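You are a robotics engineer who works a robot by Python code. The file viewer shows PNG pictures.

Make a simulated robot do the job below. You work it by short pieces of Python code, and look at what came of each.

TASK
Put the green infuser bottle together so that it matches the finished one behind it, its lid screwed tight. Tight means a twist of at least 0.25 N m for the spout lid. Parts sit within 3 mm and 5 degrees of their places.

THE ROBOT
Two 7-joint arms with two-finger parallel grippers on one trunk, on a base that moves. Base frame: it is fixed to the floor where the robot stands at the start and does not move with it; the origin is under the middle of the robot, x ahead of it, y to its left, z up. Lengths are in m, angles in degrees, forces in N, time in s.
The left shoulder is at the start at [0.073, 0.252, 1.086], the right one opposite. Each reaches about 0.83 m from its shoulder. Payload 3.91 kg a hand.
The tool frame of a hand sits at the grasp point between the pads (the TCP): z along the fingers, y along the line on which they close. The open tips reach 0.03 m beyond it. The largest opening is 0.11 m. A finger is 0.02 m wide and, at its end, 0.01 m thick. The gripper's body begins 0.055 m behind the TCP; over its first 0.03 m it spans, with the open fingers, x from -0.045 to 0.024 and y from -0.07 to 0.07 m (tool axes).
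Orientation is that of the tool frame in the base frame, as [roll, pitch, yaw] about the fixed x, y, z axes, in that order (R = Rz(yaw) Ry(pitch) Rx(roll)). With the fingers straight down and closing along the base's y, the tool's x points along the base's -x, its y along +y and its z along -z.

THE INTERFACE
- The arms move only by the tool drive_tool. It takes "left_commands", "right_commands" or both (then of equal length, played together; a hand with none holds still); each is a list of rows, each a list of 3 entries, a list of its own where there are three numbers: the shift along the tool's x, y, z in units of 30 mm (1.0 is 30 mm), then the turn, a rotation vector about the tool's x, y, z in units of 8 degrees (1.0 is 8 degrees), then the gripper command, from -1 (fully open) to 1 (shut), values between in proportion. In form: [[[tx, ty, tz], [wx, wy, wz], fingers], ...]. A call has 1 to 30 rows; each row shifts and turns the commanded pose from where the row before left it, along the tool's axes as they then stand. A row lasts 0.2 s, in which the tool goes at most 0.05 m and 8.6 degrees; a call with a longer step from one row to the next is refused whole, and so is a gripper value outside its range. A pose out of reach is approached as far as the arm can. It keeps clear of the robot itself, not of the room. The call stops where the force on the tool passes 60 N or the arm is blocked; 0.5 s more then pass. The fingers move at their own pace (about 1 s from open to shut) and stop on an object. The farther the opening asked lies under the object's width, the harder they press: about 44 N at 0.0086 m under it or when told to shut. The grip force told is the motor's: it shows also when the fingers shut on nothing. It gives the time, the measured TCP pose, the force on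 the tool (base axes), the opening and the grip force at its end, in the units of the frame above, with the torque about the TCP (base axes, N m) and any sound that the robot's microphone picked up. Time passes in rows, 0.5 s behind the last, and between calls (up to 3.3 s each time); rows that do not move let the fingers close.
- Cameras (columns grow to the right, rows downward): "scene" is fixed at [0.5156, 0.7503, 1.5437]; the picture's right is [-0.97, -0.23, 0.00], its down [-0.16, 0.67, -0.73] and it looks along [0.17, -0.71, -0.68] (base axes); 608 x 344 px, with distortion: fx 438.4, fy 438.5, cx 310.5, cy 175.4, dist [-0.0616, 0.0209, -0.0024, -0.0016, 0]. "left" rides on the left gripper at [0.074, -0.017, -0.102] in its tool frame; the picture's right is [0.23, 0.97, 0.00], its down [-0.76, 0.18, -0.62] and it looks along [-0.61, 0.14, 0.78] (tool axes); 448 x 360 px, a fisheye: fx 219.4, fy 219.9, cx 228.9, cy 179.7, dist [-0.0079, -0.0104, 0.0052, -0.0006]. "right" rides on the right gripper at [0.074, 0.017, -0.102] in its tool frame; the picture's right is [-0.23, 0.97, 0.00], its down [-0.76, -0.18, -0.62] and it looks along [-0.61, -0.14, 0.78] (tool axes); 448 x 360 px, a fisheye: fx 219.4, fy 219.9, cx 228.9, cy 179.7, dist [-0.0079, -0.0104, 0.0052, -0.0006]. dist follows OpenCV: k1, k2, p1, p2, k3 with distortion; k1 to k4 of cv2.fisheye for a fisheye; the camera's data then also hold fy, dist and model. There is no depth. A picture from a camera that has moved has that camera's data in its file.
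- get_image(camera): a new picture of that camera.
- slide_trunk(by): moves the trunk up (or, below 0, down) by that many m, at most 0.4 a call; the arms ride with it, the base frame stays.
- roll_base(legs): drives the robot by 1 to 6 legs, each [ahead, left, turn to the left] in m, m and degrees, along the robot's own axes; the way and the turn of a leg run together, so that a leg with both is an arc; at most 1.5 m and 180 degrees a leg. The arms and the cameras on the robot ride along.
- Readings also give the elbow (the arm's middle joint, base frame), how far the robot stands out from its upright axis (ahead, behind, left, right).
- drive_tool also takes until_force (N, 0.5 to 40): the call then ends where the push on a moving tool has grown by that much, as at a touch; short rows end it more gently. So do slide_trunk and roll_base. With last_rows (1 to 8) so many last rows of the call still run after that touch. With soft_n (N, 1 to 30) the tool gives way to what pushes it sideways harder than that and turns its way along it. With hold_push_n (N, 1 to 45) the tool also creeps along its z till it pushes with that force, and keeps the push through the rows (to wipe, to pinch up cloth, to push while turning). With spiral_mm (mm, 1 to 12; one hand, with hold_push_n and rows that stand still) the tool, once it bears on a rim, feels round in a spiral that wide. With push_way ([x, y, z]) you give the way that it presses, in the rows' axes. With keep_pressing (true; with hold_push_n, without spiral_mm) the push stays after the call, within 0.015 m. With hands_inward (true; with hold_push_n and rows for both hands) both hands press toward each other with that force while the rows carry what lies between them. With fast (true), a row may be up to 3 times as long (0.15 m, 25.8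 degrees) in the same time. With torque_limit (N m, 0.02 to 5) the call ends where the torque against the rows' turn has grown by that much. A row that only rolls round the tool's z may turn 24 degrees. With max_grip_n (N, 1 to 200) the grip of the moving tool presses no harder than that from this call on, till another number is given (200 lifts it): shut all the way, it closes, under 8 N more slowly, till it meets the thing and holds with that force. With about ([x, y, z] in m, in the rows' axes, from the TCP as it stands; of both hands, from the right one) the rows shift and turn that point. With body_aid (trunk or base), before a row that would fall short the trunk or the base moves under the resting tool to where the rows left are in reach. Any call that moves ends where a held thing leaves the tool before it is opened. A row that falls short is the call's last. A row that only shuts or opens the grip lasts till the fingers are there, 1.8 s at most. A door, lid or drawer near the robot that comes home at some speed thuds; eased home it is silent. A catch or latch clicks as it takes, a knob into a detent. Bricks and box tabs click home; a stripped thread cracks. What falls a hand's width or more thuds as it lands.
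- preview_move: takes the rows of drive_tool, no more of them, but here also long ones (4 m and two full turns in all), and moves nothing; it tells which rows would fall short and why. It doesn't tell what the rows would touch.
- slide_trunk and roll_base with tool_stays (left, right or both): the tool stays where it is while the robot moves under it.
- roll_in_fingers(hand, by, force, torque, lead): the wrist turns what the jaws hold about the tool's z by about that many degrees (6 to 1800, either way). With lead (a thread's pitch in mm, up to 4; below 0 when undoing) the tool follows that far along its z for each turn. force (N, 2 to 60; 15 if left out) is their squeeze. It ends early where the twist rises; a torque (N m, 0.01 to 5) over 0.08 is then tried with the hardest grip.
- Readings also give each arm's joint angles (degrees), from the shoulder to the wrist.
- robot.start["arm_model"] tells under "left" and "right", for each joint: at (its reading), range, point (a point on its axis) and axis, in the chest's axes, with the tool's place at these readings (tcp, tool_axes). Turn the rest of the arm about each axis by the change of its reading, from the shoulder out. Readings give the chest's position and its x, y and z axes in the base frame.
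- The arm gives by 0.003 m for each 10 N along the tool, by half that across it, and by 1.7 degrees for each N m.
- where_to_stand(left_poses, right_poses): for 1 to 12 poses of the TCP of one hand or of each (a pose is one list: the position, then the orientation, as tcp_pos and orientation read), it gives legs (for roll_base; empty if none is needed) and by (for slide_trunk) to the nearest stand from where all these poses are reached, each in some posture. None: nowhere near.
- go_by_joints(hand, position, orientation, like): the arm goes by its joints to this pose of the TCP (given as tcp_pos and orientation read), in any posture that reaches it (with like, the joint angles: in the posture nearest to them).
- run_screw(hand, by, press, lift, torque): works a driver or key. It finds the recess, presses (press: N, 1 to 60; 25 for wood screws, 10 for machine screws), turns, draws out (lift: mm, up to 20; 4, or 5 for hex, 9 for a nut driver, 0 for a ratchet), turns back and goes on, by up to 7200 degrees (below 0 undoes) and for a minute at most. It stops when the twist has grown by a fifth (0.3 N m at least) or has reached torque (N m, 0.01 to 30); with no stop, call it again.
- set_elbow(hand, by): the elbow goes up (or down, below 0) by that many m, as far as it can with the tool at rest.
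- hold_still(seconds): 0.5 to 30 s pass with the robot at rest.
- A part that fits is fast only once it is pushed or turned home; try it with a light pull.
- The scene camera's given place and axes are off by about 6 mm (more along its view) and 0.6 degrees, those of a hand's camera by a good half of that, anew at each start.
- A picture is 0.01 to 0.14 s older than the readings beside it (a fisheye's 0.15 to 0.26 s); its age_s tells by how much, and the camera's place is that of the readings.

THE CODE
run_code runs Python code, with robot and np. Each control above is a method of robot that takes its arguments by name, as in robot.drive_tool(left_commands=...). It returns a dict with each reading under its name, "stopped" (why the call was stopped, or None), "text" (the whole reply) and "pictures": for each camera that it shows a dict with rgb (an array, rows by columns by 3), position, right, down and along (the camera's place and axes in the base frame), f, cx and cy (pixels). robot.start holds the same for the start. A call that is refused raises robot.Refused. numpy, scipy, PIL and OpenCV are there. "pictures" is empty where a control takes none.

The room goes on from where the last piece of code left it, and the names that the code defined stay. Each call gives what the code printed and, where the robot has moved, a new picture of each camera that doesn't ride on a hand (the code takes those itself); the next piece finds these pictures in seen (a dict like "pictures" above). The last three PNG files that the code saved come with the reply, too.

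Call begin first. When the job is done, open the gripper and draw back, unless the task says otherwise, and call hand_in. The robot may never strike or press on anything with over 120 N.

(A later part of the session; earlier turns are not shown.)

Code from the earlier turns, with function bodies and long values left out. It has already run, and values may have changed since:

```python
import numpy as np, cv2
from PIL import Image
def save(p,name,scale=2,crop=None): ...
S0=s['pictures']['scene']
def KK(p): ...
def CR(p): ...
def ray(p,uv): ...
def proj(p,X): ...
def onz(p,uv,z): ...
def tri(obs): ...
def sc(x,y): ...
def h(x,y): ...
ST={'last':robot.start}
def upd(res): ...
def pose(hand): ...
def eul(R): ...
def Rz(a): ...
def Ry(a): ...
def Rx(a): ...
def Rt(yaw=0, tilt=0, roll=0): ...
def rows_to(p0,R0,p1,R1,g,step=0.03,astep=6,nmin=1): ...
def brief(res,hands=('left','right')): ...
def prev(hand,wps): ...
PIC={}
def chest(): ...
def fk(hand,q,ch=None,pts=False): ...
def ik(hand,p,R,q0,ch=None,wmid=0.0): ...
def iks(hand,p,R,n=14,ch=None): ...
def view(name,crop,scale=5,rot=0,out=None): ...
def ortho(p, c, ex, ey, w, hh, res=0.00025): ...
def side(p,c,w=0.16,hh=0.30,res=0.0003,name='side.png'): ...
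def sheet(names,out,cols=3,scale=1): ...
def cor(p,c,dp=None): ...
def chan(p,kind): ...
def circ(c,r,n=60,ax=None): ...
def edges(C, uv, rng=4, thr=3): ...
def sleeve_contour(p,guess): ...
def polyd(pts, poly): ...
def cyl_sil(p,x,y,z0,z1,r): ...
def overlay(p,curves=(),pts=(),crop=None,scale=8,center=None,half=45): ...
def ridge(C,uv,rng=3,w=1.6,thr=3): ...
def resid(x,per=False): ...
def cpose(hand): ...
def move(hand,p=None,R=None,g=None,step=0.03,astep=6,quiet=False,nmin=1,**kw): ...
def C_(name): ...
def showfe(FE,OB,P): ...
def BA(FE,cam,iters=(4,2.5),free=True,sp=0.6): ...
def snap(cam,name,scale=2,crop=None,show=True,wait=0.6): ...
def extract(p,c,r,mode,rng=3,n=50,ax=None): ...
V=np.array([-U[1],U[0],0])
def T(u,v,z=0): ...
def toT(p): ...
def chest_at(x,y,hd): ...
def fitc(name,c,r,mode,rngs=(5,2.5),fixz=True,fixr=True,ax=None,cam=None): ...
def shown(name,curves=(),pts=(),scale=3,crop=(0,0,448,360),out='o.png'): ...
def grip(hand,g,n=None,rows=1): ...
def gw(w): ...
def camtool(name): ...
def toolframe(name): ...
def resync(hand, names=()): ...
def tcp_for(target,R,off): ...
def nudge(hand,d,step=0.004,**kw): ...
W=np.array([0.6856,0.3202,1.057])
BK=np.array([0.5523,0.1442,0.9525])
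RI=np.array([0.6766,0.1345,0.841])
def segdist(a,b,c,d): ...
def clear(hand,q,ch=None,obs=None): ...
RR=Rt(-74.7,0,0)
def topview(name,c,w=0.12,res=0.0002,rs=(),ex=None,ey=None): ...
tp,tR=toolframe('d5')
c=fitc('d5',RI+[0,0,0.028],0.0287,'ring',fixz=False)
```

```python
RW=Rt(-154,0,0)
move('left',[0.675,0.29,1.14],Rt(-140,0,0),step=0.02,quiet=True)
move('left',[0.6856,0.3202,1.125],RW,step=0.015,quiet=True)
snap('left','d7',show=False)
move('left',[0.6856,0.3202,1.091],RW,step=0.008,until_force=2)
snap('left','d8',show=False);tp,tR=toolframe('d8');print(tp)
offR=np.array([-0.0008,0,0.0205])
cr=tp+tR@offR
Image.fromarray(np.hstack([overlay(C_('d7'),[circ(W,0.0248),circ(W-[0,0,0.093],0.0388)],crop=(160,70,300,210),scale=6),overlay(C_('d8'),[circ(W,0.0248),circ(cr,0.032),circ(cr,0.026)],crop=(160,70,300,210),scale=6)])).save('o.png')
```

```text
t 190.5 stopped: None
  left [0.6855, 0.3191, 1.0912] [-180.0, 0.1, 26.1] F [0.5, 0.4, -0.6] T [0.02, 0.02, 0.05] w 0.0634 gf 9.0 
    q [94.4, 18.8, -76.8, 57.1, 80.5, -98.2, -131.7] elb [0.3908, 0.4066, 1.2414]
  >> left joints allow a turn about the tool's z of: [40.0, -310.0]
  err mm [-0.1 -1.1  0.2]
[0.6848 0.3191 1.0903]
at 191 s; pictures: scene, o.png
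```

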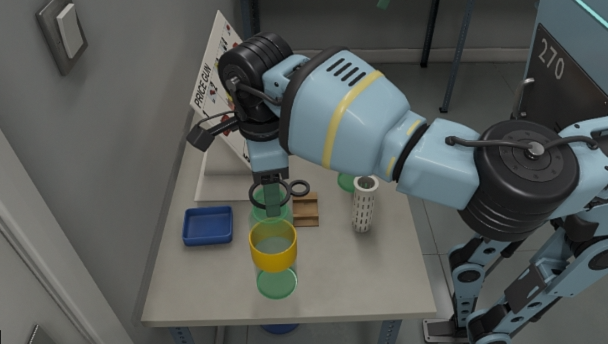

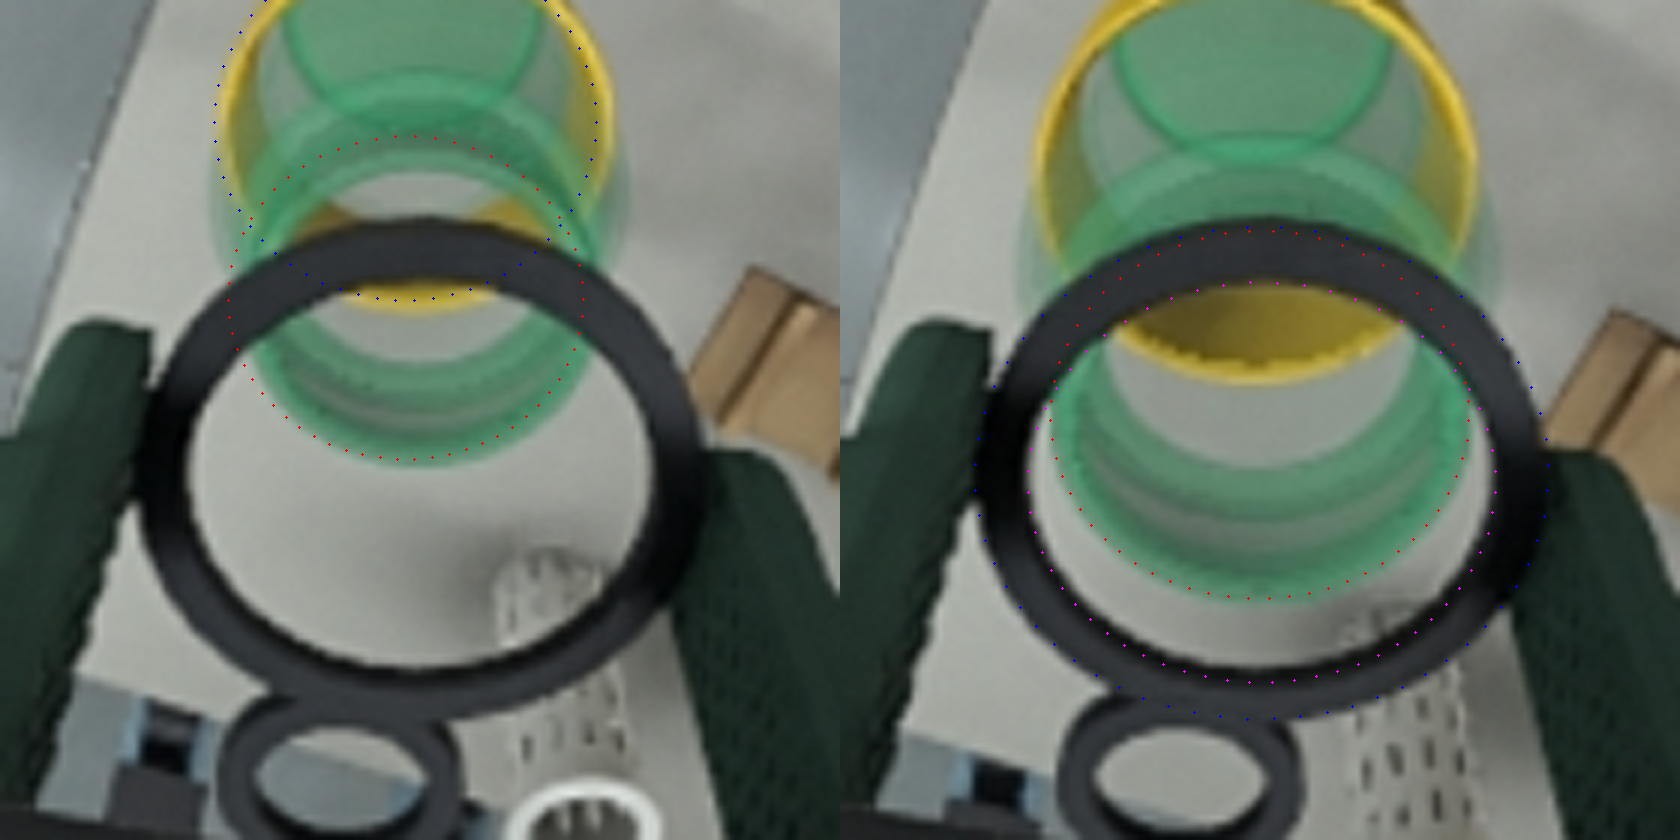

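```python
nudge('left',[0.0011,0.0009,-0.006],step=0.001,until_force=2)
snap('left','d9',show=False);tp,tR=toolframe('d9');cr=tp+tR@offR;print(tp,cr)
Wn=np.r_[cr[:2],1.057]
Image.fromarray(overlay(C_('d9'),[circ(Wn,0.0248),circ(cr,0.032),circ(cr,0.026),circ(Wn-[0,0,0.093],0.0388)],crop=(160,70,300,210),scale=8)).save('o.png')
```

```text
t 192.9 stopped: None
  left [0.6861, 0.3182, 1.0828] [-179.9, 0.1, 26.1] F [0.1, 0.2, -0.3] T [0.0, -0.01, -0.03] w 0.0634 gf 9.2 
    q [93.7, 18.6, -76.9, 56.7, 80.1, -97.6, -132.0] elb [0.3919, 0.4036, 1.241]
  >> left joints allow a turn about the tool's z of: [40.0, -310.0]
  err mm [-0.6 -2.9 -2.2]
[0.6854 0.3194 1.0828] [0.6846 0.319  1.0623]
at 193 s; pictures: scene, o.png
```

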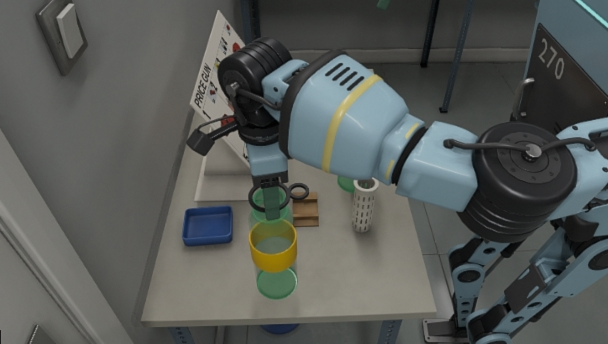

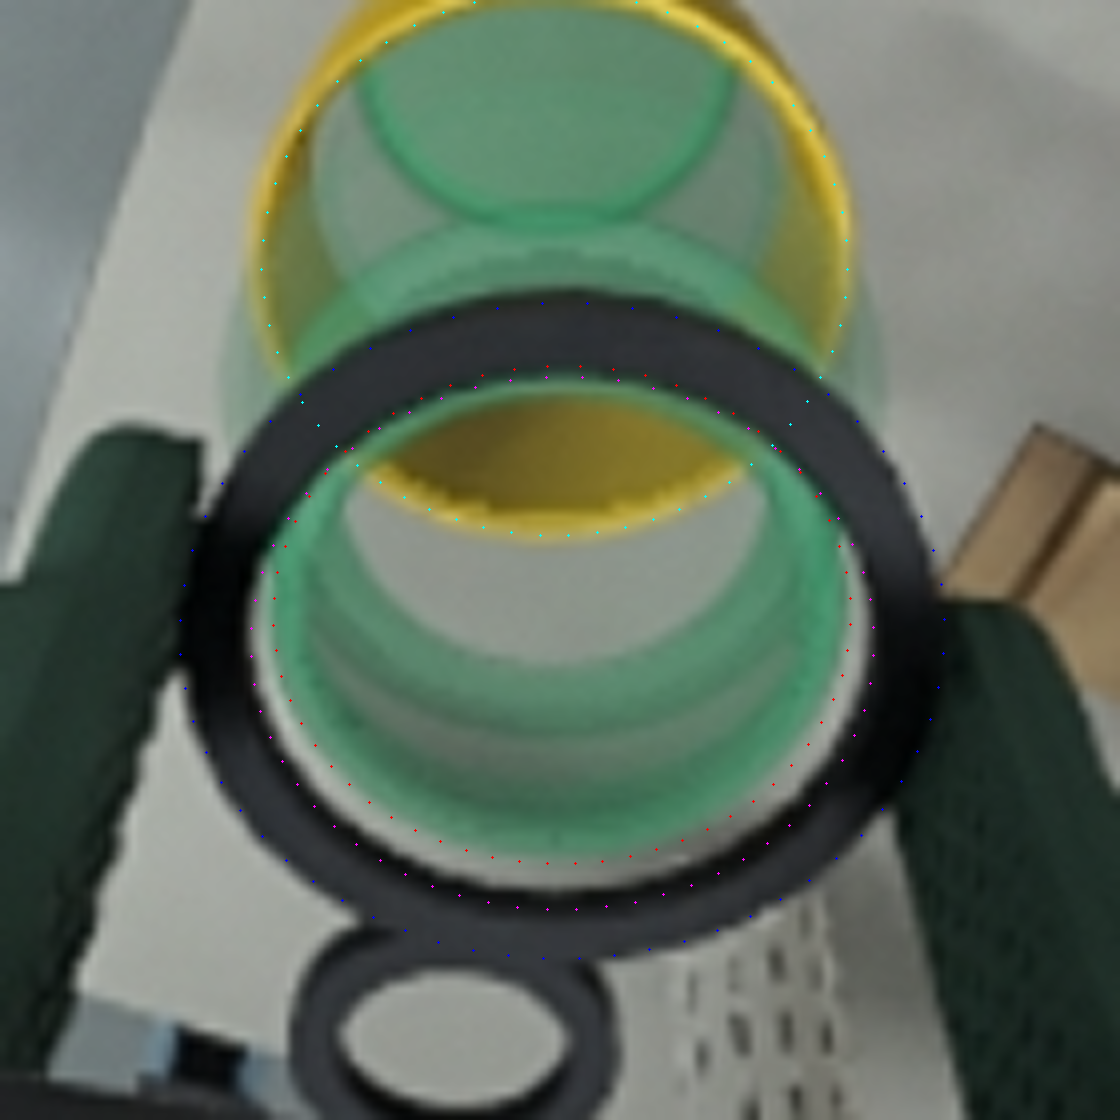

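```python
nudge('left',[0.0003,0.0007,0],quiet=True)
res=nudge('left',[0,0,-0.012],step=0.0008,until_force=2)
snap('left','d10',show=False);tp,tR=toolframe('d10');cr=tp+tR@offR;print(tp,cr)
Wn=np.r_[cr[:2],1.057]
Image.fromarray(overlay(C_('d10'),[circ(Wn,0.0248),circ(cr,0.032),circ(cr,0.026),circ(Wn-[0,0,0.093],0.0388)],crop=(160,70,300,210),scale=8)).save('o.png')
```

```text
t 197.4 stopped: None
  left [0.6869, 0.3201, 1.0703] [-179.9, 0.1, 26.1] F [0.5, 0.1, -0.8] T [-0.04, -0.01, 0.0] w 0.0634 gf 8.7 
    q [92.5, 18.8, -77.0, 56.9, 79.4, -96.5, -132.0] elb [0.3944, 0.4052, 1.2301]
  >> left joints allow a turn about the tool's z of: [40.0, -310.0]
  err mm [-0.1 -1.7 -2.7]
[0.6859 0.3199 1.0708] [0.6851 0.3195 1.0503]
at 198 s; pictures: scene, o.png
```

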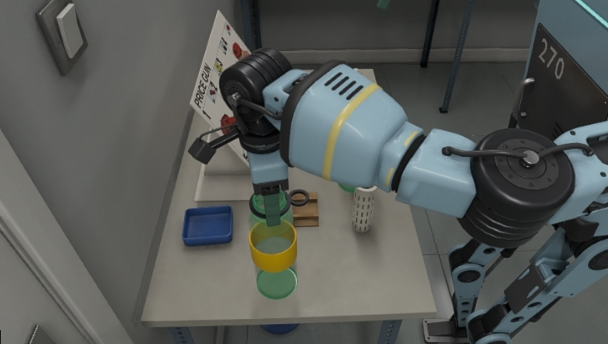

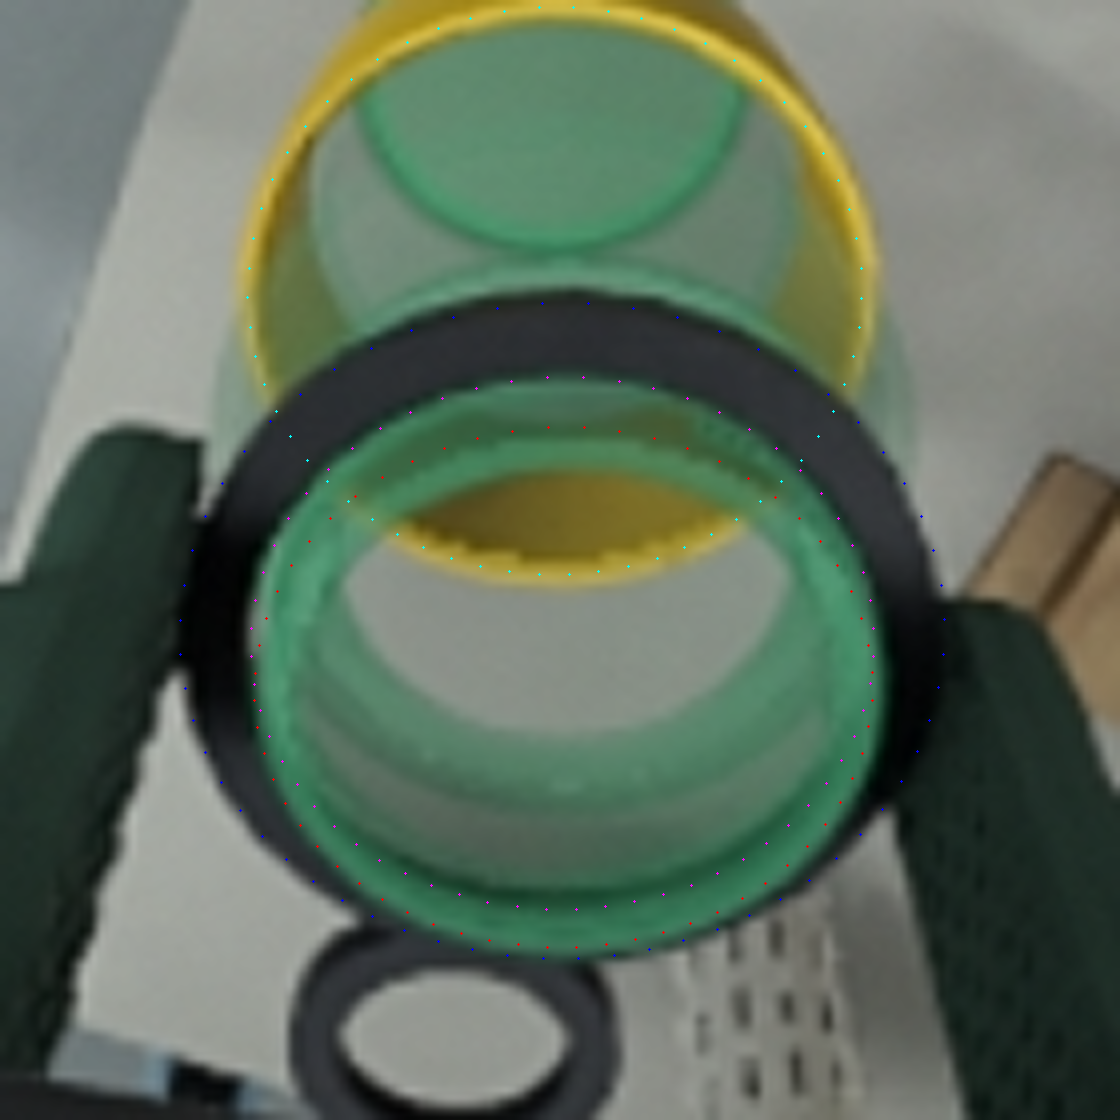

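```python
res=nudge('left',[0.0,-0.0003,-0.020],step=0.0008,until_force=3)
snap('left','d11',show=False);tp,tR=toolframe('d11');cr=tp+tR@offR;print(tp,cr);brief(ST['last'],('left',))
Wn=np.r_[cr[:2],1.057]
Image.fromarray(overlay(C_('d11'),[circ(Wn,0.0248),circ(cr,0.032),circ(cr,0.026),circ(Wn-[0,0,0.093],0.0388)],crop=(160,70,300,210),scale=8)).save('o.png')
```

```text
t 202.6 stopped: stopped in row 21 (left hand): the force on the tool changed by as much as was asked; the commanded pose now lies on the row's line, as far along as the tool got
  left [0.6867, 0.3199, 1.057] [-180.0, 0.1, 26.1] F [0.2, 0.1, 0.3] T [-0.03, -0.03, 0.0] w 0.0634 gf 8.9 
    q [91.2, 18.9, -77.1, 57.0, 78.7, -95.4, -132.1] elb [0.3916, 0.4062, 1.2258]
  >> left joints allow a turn about the tool's z of: [40.0, -310.0]
  >> stopped in row 21 (left hand): the force on the tool changed by as much as was asked; the commanded pose now lies on the row's line, as far along as the tool got
  err mm [-0.3 -1.6  4. ]
[0.6854 0.32   1.0563] [0.6846 0.3196 1.0358]
t 203.2 stopped: None
  left [0.6867, 0.32, 1.057] [-180.0, 0.1, 26.1] F [0.4, 0.6, 1.3] T [-0.01, -0.01, 0.01] w 0.0634 gf 9.0 
    q [91.2, 18.9, -77.1, 56.9, 78.7, -95.4, -132.1] elb [0.3916, 0.4062, 1.2258]
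at 203 s; pictures: scene, o.png
```

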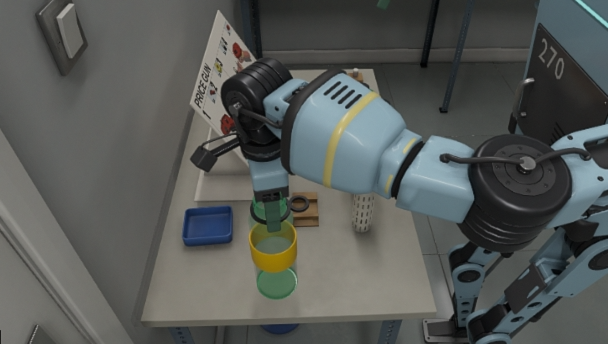

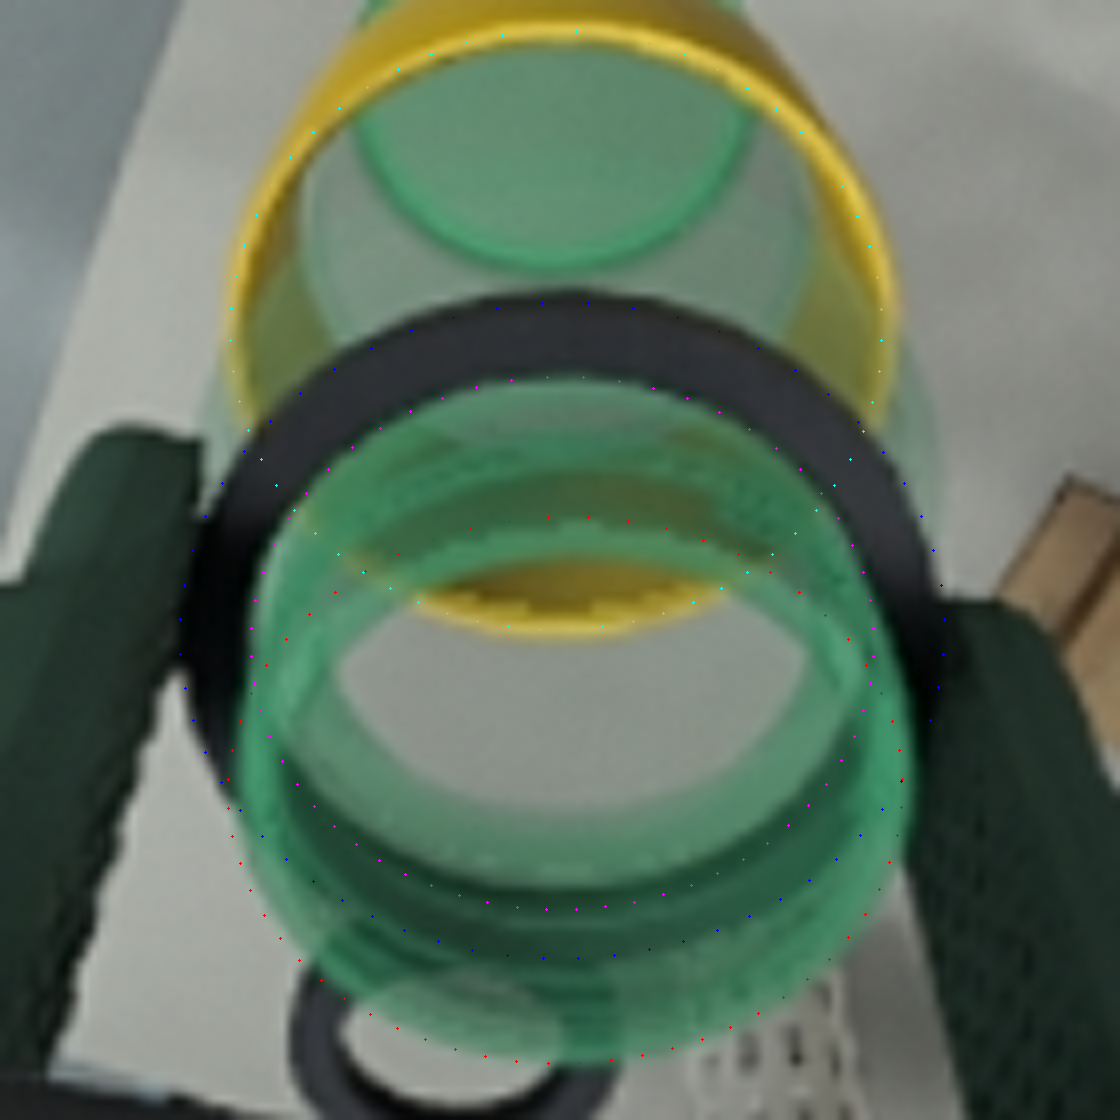

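```python
res=nudge('left',[0,0,-0.005],step=0.0005,until_force=7)
snap('left','d12',show=False);print(toolframe('d12')[0])
grip('left',gw(0.074));grip('left',gw(0.09))
nudge('left',[0,0,0.075],step=0.012)
snap('left','d13',show=False)
W=np.array([0.6852,0.3196,1.057])
Image.fromarray(np.hstack([overlay(C_('d12'),[],crop=(160,70,300,210),scale=6),overlay(C_('d13'),[circ(W,0.0248),circ(W-[0,0,0.021],0.032)],crop=(160,50,300,190),scale=6)])).save('o.png')
```

```text
t 205.5 stopped: None
  left [0.6871, 0.3203, 1.0559] [-179.9, 0.0, 26.2] F [-0.4, 1.5, 5.9] T [0.02, 0.05, 0.03] w 0.0635 gf 10.5 
    q [91.0, 18.8, -77.1, 56.9, 78.5, -95.2, -132.1] elb [0.3895, 0.405, 1.2252]
  >> left joints allow a turn about the tool's z of: [40.0, -310.0]
  err mm [0.4 0.3 3.9]
[0.6868 0.3191 1.0546]
t 207.2 stopped: None
  left [0.6871, 0.3204, 1.0557] [-179.9, 0.1, 26.2] F [0.0, -0.1, -0.7] T [-0.01, -0.02, -0.02] w 0.0747 gf 0.1 
    q [91.0, 18.9, -77.0, 57.0, 78.5, -95.3, -132.1] elb [0.3895, 0.405, 1.2252]
  >> left joints allow a turn about the tool's z of: [40.0, -310.0]
t 207.8 stopped: None
  left [0.6871, 0.3203, 1.0559] [-180.0, 0.0, 26.2] F [1.1, 0.4, 0.2] T [0.01, -0.02, 0.0] w 0.0906 gf 0.0 
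    q [91.0, 18.9, -77.0, 57.1, 78.5, -95.3, -132.1] elb [0.3895, 0.405, 1.2252]
  >> left joints allow a turn about the tool's z of: [40.0, -310.0]
t 209.6 stopped: None
  left [0.6862, 0.3213, 1.1262] [-180.0, 0.0, 26.2] F [-0.5, 0.0, 1.3] T [0.03, -0.04, -0.04] w 0.0906 gf 0.2 
    q [96.9, 18.0, -74.2, 55.7, 80.2, -102.1, -132.5] elb [0.3945, 0.3993, 1.2586]
  >> left joints allow a turn about the tool's z of: [40.0, -310.0]
  err mm [-0.5  1.3 -0.8]
at 210 s; pictures: scene, o.png
```

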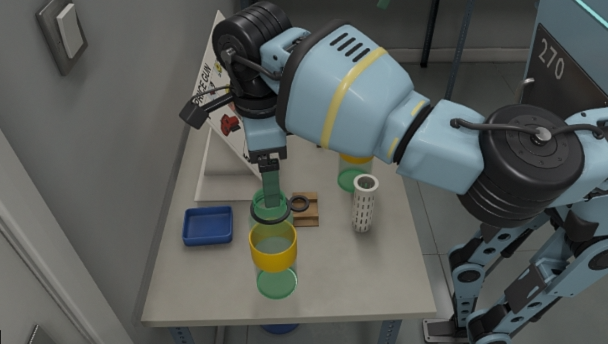

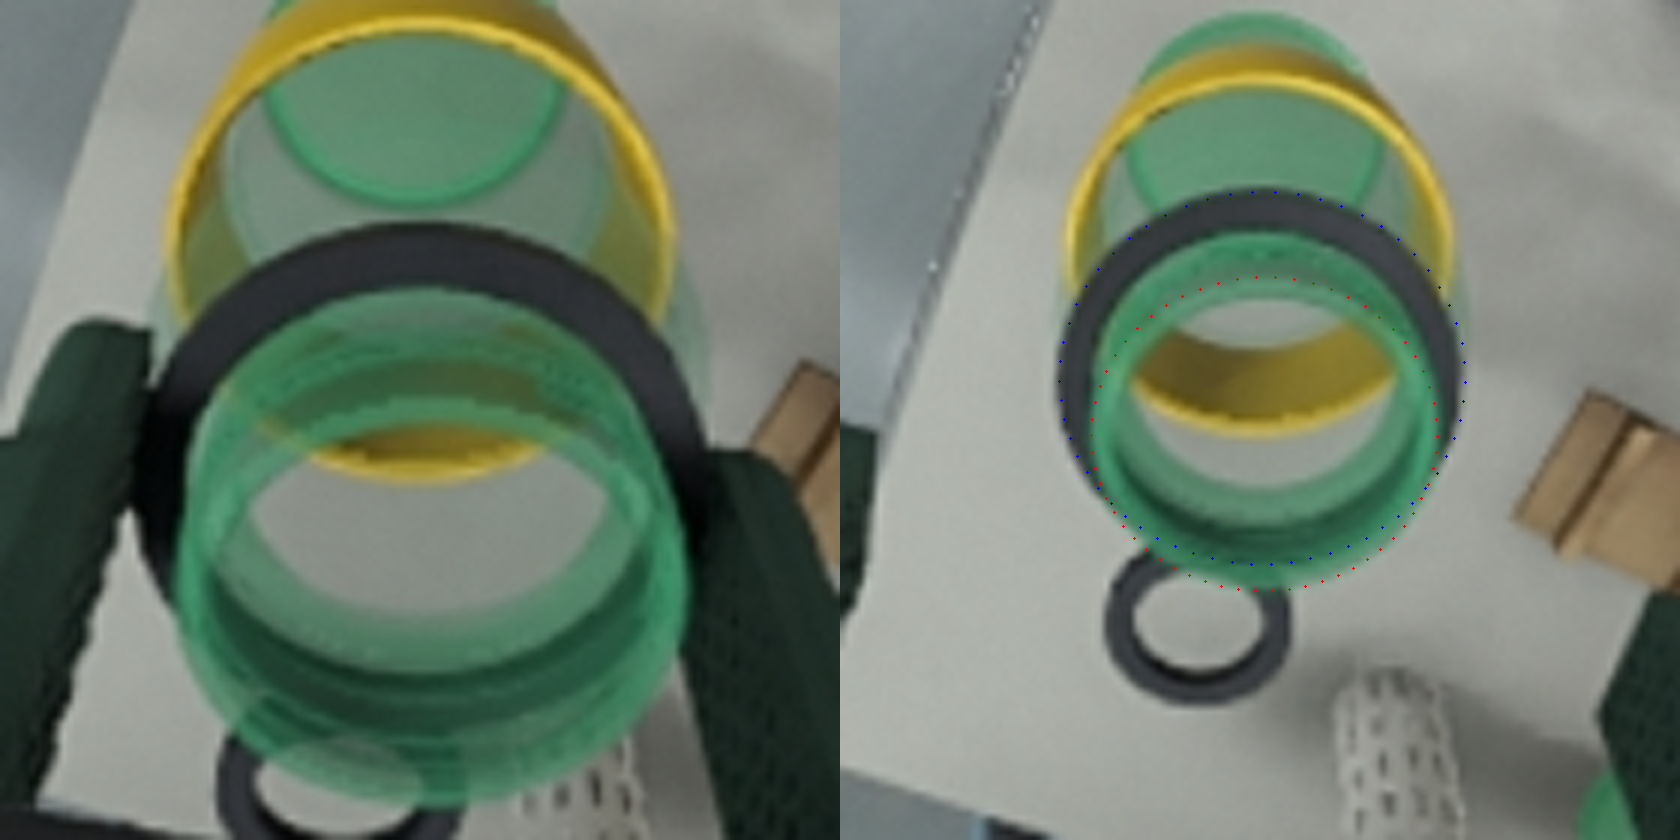

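```python
RK=Rt(-50,0,0)
move('left',[0.62,0.25,1.14],Rt(-100,0,0),g=gw(0.07),quiet=True)
move('left',[0.555,0.150,1.13],RK,quiet=True);print(clear('left',ST['last']['left_joint angles']))
move('left',np.r_[BK[:2],1.01],RK,step=0.02,until_force=3);print(clear('left',ST['last']['left_joint angles']))
snap('left','e1',show=False);tp,tR=toolframe('e1');c=fitc('e1',BK,0.0242,'white',fixz=False);print(tp,c[:3])
shown('e1',[circ(c[0],0.0242),circ(np.r_[c[0][:2],0.824],0.020),circ(np.r_[c[0][:2],0.93],0.020)],scale=6,crop=(150,10,310,200))
```

```text
{'W': (np.float64(0.216), 'hand'), 'ref': (np.float64(0.146), 'hand')}
t 220.1 stopped: None
  left [0.5508, 0.1455, 1.0102] [179.9, -0.1, 130.0] F [-0.2, 0.9, 0.0] T [0.02, -0.02, -0.06] w 0.0694 gf 0.0 
    q [87.2, 19.0, -86.4, 97.9, 79.8, -91.6, 13.4] elb [0.3871, 0.4068, 1.197]
  >> left joints allow a turn about the tool's z of: [180.0, -160.0]
  err mm [-1.5  1.3  0.2]
{'W': (np.float64(0.155), 'hand'), 'ref': (np.float64(0.064), 'hand')}
[0.5514 0.1441 1.0098] (array([0.5524, 0.1429, 0.9518]), 0.0242, 0.1)
at 221 s; pictures: scene, o.png
```

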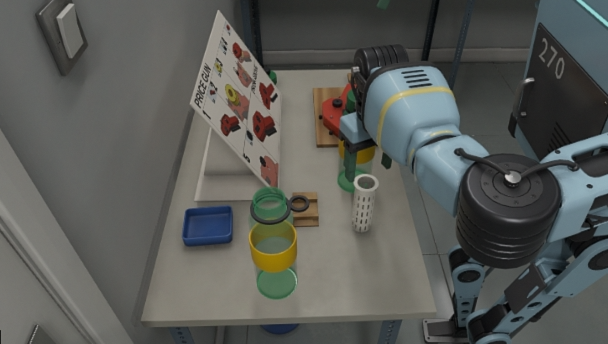

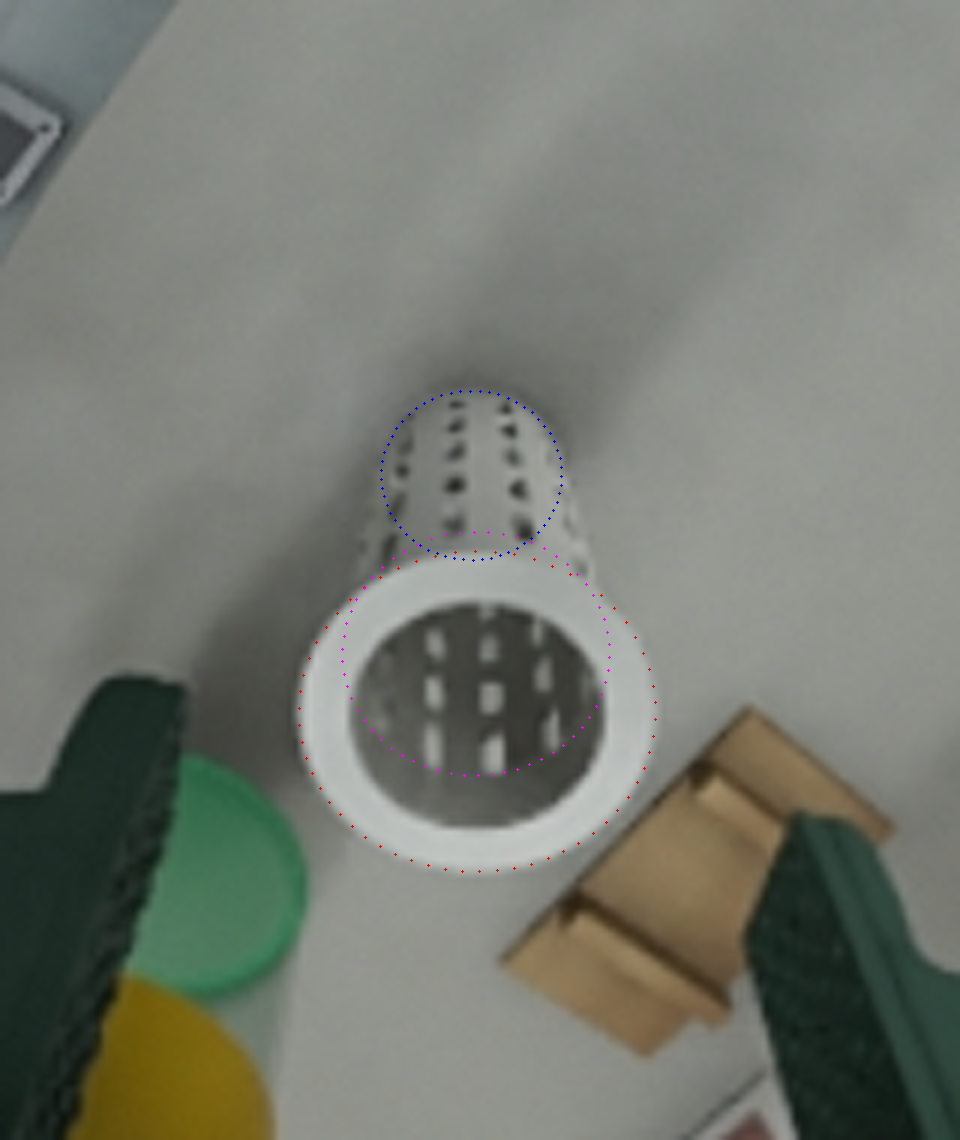

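```python
nudge('left',[0.0012,-0.0012,-0.035],step=0.005,until_force=3)
snap('left','e2',show=False);tp,tR=toolframe('e2');c=fitc('e2',BK,0.0242,'white',fixz=False);print(tp,c[:3],tR.T@(c[0]-tp))
d=c[0]-tp;print(d)
```

```text
t 222.7 stopped: None
  left [0.5534, 0.1441, 0.9752] [179.9, -0.1, 130.0] F [-0.6, 0.0, 0.1] T [-0.01, -0.03, 0.05] w 0.0694 gf 0.1 
    q [84.0, 18.5, -88.3, 95.9, 76.5, -88.8, 12.3] elb [0.3841, 0.4009, 1.1775]
  >> left joints allow a turn about the tool's z of: [180.0, -170.0]
  err mm [-0.1  1.1  0.2]
[0.5536 0.1448 0.9748] (array([0.5511, 0.1445, 0.9534]), 0.0242, 0.77) [ 0.0013 -0.0022  0.0214]
[-0.0025 -0.0004 -0.0214]
at 223 s; pictures: scene
```

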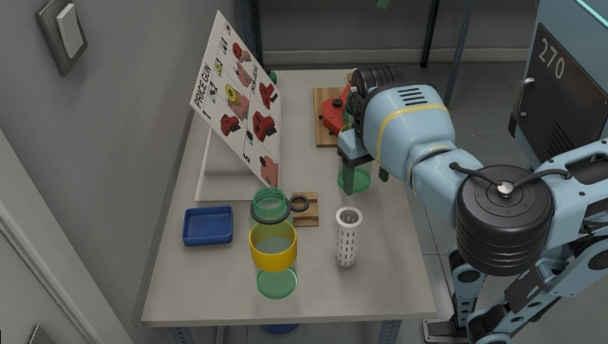

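```python
print(ST['last']['text'])
save(PIC['e2'],'e2.png',2)
snap('scene','S7',4,(120,50,420,330))
print('top',onz(PIC['S7'],(348.5,215),0.9525),'before',onz(S0,sc(984,529),0.9525))
snap('left','e3',2);
```

```text
time_s: 223.3
left_tcp_pos: [0.5532, 0.1442, 0.9754]
left_orientation: [179.9, -0.1, 130.0]
left_contact_force: [-0.8, 0.5, -0.2]
left_mean force: [0.13, 0.03, 0.22]
left_torque: [0.0, -0.02, 0.0]
left_width: 0.0694
left_grasp_force: 0.0
left_joint angles: [84.0, 18.6, -88.3, 96.0, 76.5, -88.8, 12.4]
left_elbow: [0.3841, 0.4009, 1.1775]
right_tcp_pos: [0.5899, -0.2426, 1.1874]
right_orientation: [179.6, 20.5, -164.4]
right_contact_force: [0.3, -0.2, 0.0]
right_mean force: [-0.38, -0.09, -0.09]
right_torque: [0.01, -0.05, -0.01]
right_width: 0.1098
right_grasp_force: 0.0
right_joint angles: [73.2, 74.5, -39.1, 132.3, -93.5, 101.7, -128.1]
right_elbow: [0.416, -0.5146, 1.2338]
trunk travel left (down, up): [-0.51, 0.005]
robot x, y, heading: [0.1569, -0.0045, 15.2]
stands out: [0.478, 0.28, 0.388, 0.643]
chest position: [0.1457, -0.0031, 1.2589]
chest axes: [[0.9561, 0.2583, -0.1386], [-0.2608, 0.9654, 0.0], [0.1338, 0.0361, 0.9904]]
top [0.5687 0.2223 0.9525] before [0.5506 0.1298 0.9525]
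at 224 s; pictures: scene, e2.png, S7.png, e3.png
```

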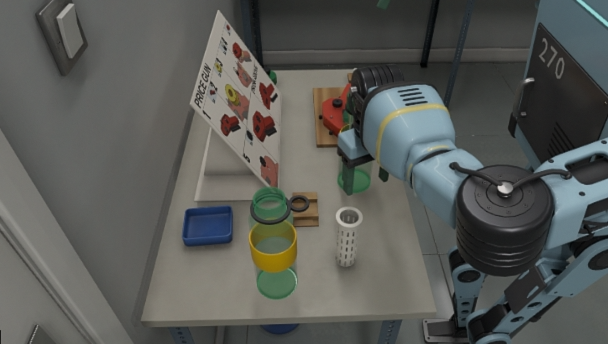

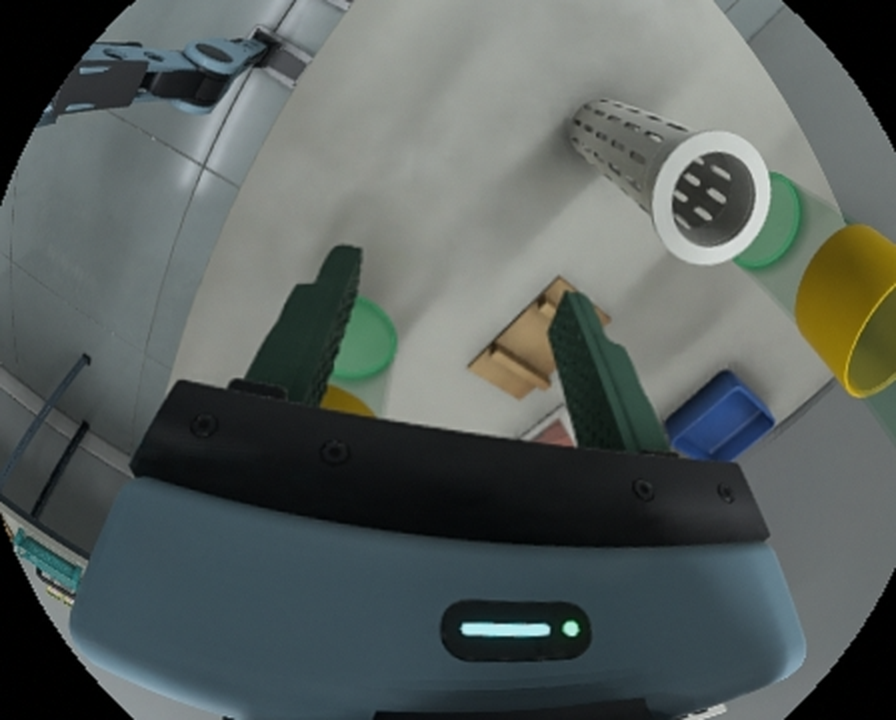

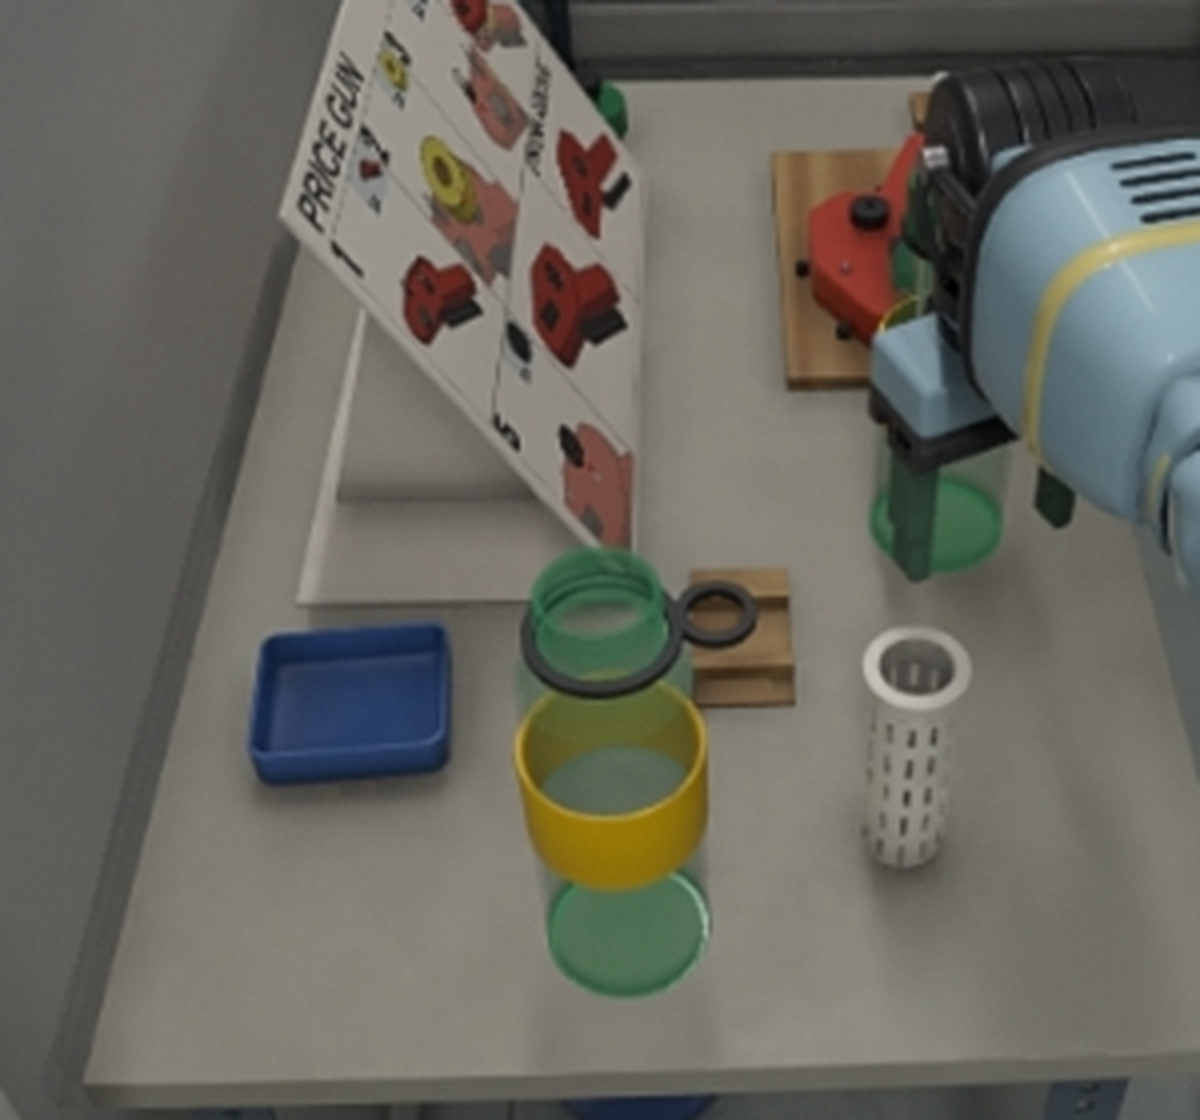

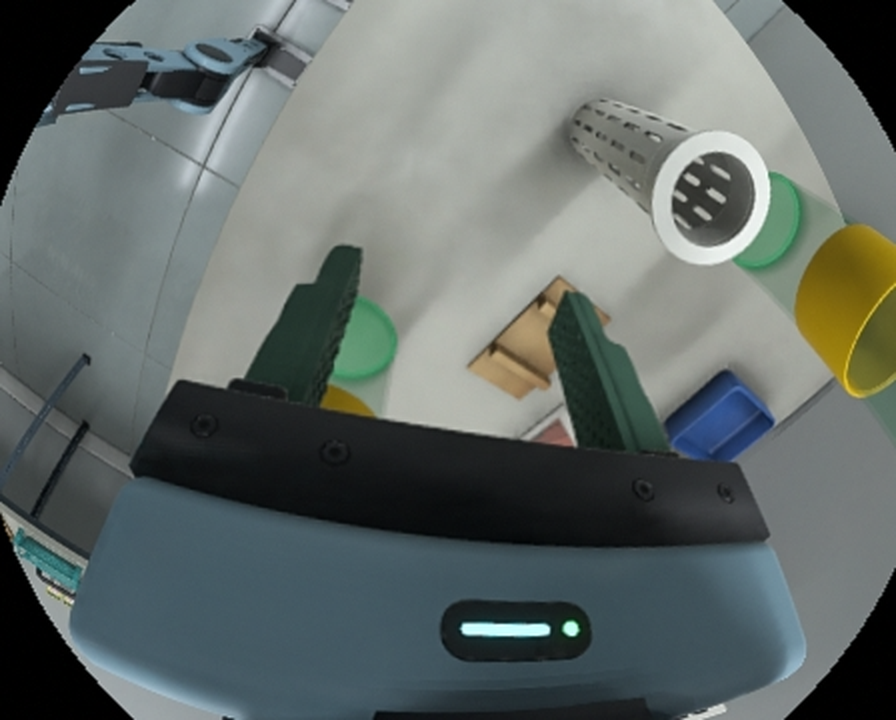

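```python
g0=onz(C_('e3'),h(711,197),0.9525);c=fitc('e3',g0,0.0242,'white',fixz=True);print(c[:3]);BK=c[0]
RK=Rt(25,0,0)
nudge('left',[-0.005,0.01,0.13],step=0.025,quiet=True)
move('left',np.r_[BK[:2],1.13]+[-0.015,-0.01,0],RK,quiet=True)
move('left',np.r_[BK[:2],1.02],RK,step=0.02,until_force=3);print(clear('left',ST['last']['left_joint angles']))
snap('left','e4',show=False);tp,tR=toolframe('e4');c=fitc('e4',BK,0.0242,'white',fixz=False);print(tp,c[:3])
shown('e4',[circ(c[0],0.0242),circ(np.r_[c[0][:2],0.824],0.020)],scale=2)
```

```text
(array([0.5708, 0.2372, 0.9525]), 0.0242, 0.11)
t 233.8 stopped: None
  left [0.5714, 0.2396, 1.0203] [179.9, -0.2, -155.1] F [0.1, -0.1, 0.2] T [0.01, 0.04, 0.01] w 0.0694 gf 0.0 
    q [87.8, 29.7, -84.0, 96.0, 81.3, -91.8, 75.3] elb [0.3543, 0.4588, 1.2096]
  >> left joints allow a turn about the tool's z of: [240.0, -100.0]
  err mm [0.6 2.4 0.3]
{'W': (np.float64(0.088), 'hand'), 'ref': (np.float64(0.14), 'cam')}
[0.5714 0.2388 1.0205] (array([0.5706, 0.2369, 0.952 ]), 0.0242, 0.17)
at 234 s; pictures: scene, o.png
```

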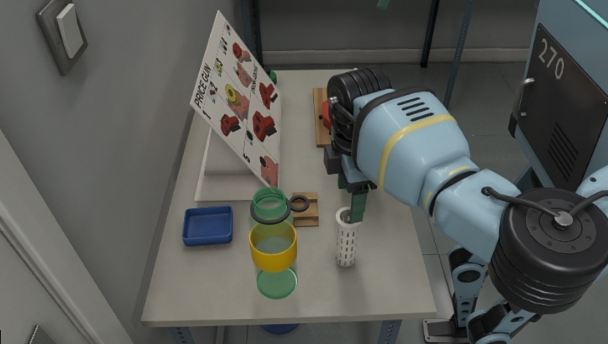

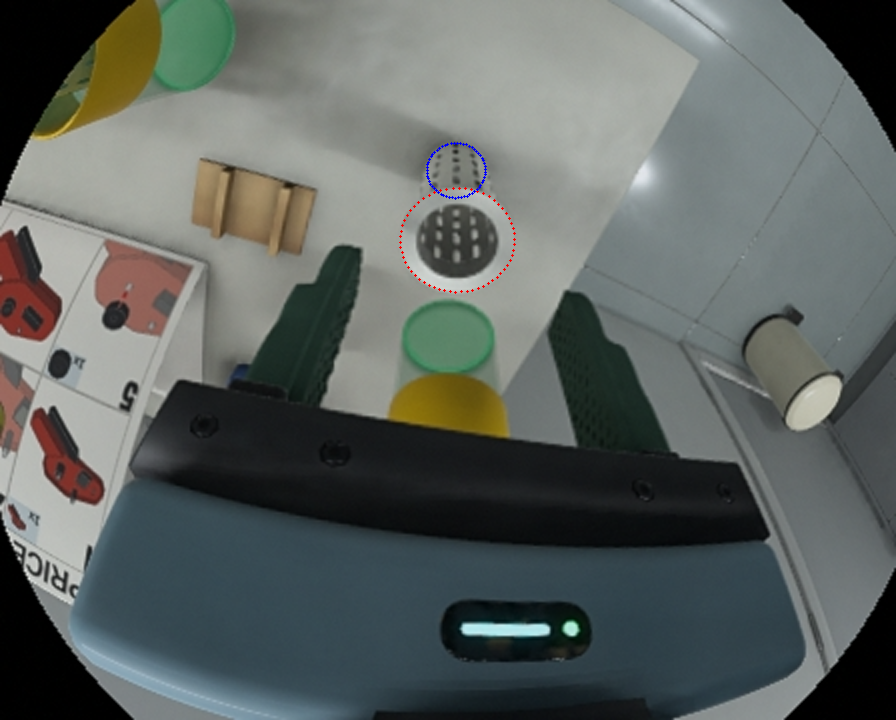

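```python
nudge('left',[-0.0008,-0.002,-0.0455],step=0.005,until_force=3)
snap('left','e5',show=False);tp,tR=toolframe('e5');c=fitc('e5',BK,0.0242,'white',fixz=False);print(tp,c[:3],tR.T@(c[0]-tp))
shown('e5',[circ(c[0],0.0242),circ(np.r_[c[0][:2],0.824],0.020)],scale=5,crop=(130,30,330,230))
```

```text
t 236.9 stopped: None
  left [0.5693, 0.2358, 0.9746] [179.9, -0.2, -155.1] F [0.6, -0.6, 0.8] T [0.04, 0.01, 0.02] w 0.0694 gf 0.0 
    q [84.3, 29.3, -87.1, 94.7, 77.9, -87.2, 75.0] elb [0.35, 0.4542, 1.1831]
  >> left joints allow a turn about the tool's z of: [240.0, -100.0]
  err mm [-0.7  0.6  0.1]
[0.5686 0.2378 0.9752] (array([0.571 , 0.2381, 0.9512]), 0.0242, 0.69) [-0.0023 -0.0007  0.0239]
at 238 s; pictures: scene, o.png
```

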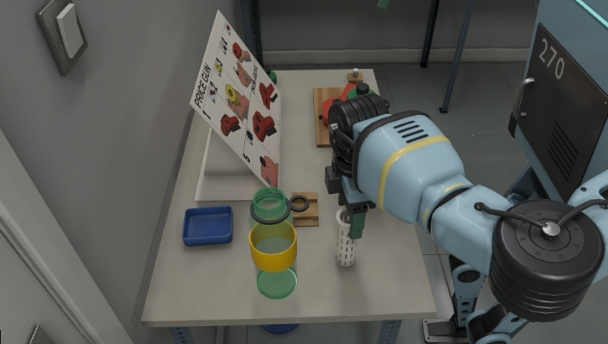

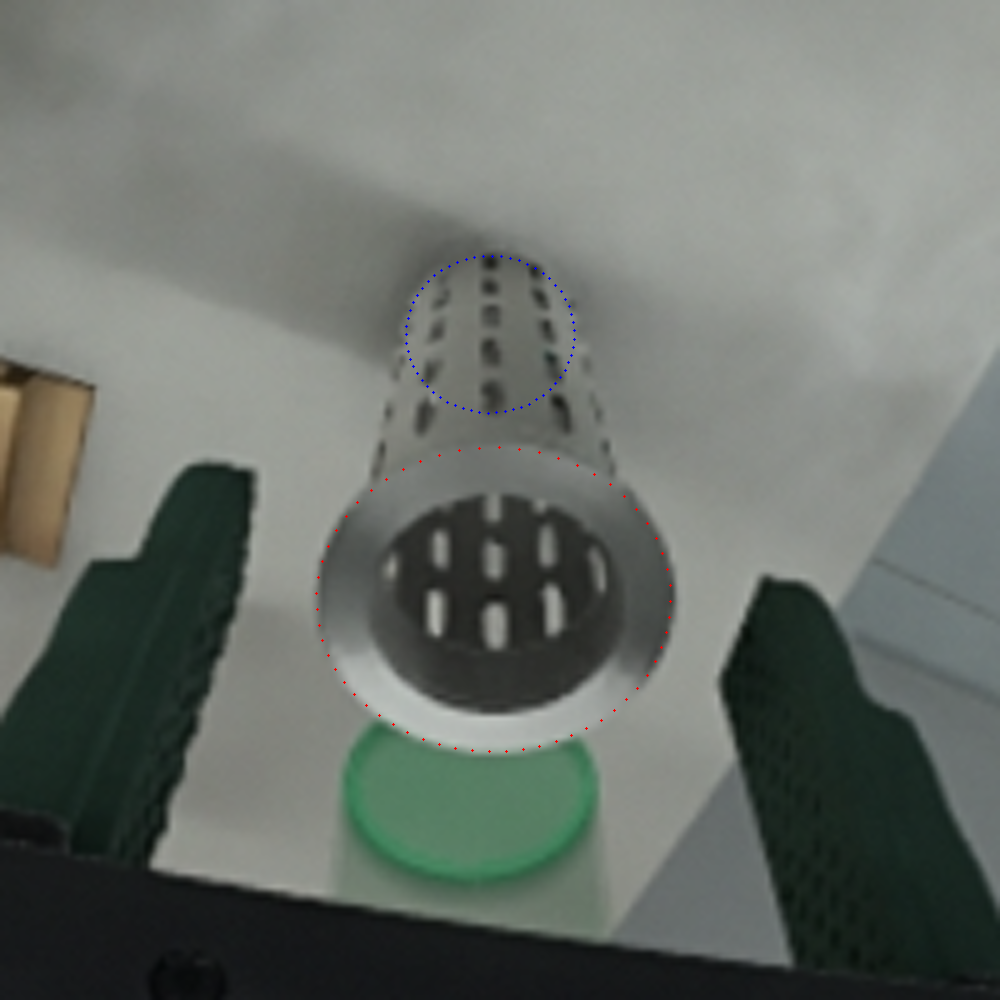

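```python
nudge('left',[0.0015,0.0004,-0.0005],quiet=True)
grip('left',1.0,12)
snap('left','e6',show=False)
nudge('left',[0,0,0.025],step=0.004)
snap('left','e7',show=False)
offK=np.array([-0.0003,0,0.022]);ims=[]
for n in ['e6','e7']:
    tp,tR=toolframe(n);ck=tp+tR@offK;print(tp)
    ims.append(overlay(C_(n),[circ(ck,0.0242),circ(ck-[0,0,0.1285],0.020)],crop=(160,60,300,200),scale=6))
Image.fromarray(np.hstack(ims)).save('o.png')
```

```text
t 240.1 stopped: None
  left [0.5708, 0.2372, 0.9747] [179.9, -0.2, -155.1] F [0.3, 0.1, -0.3] T [-0.01, -0.01, 0.0] w 0.0481 gf 10.1 
    q [84.3, 29.1, -87.0, 94.2, 77.9, -87.2, 74.8] elb [0.3525, 0.4525, 1.1831]
  >> left joints allow a turn about the tool's z of: [240.0, -100.0]
t 242.5 stopped: None
  left [0.5713, 0.236, 0.9996] [179.9, -0.2, -155.1] F [0.8, 0.3, 0.2] T [-0.02, -0.02, 0.0] w 0.0481 gf 9.4 
    q [86.2, 29.2, -85.5, 95.3, 79.7, -89.7, 75.4] elb [0.3526, 0.4546, 1.1947]
  >> left joints allow a turn about the tool's z of: [240.0, -100.0]
  err mm [-0.2  0.4  0.6]
[0.5694 0.2377 0.975 ]
[0.5712 0.2367 0.9984]
at 243 s; pictures: scene, o.png
```

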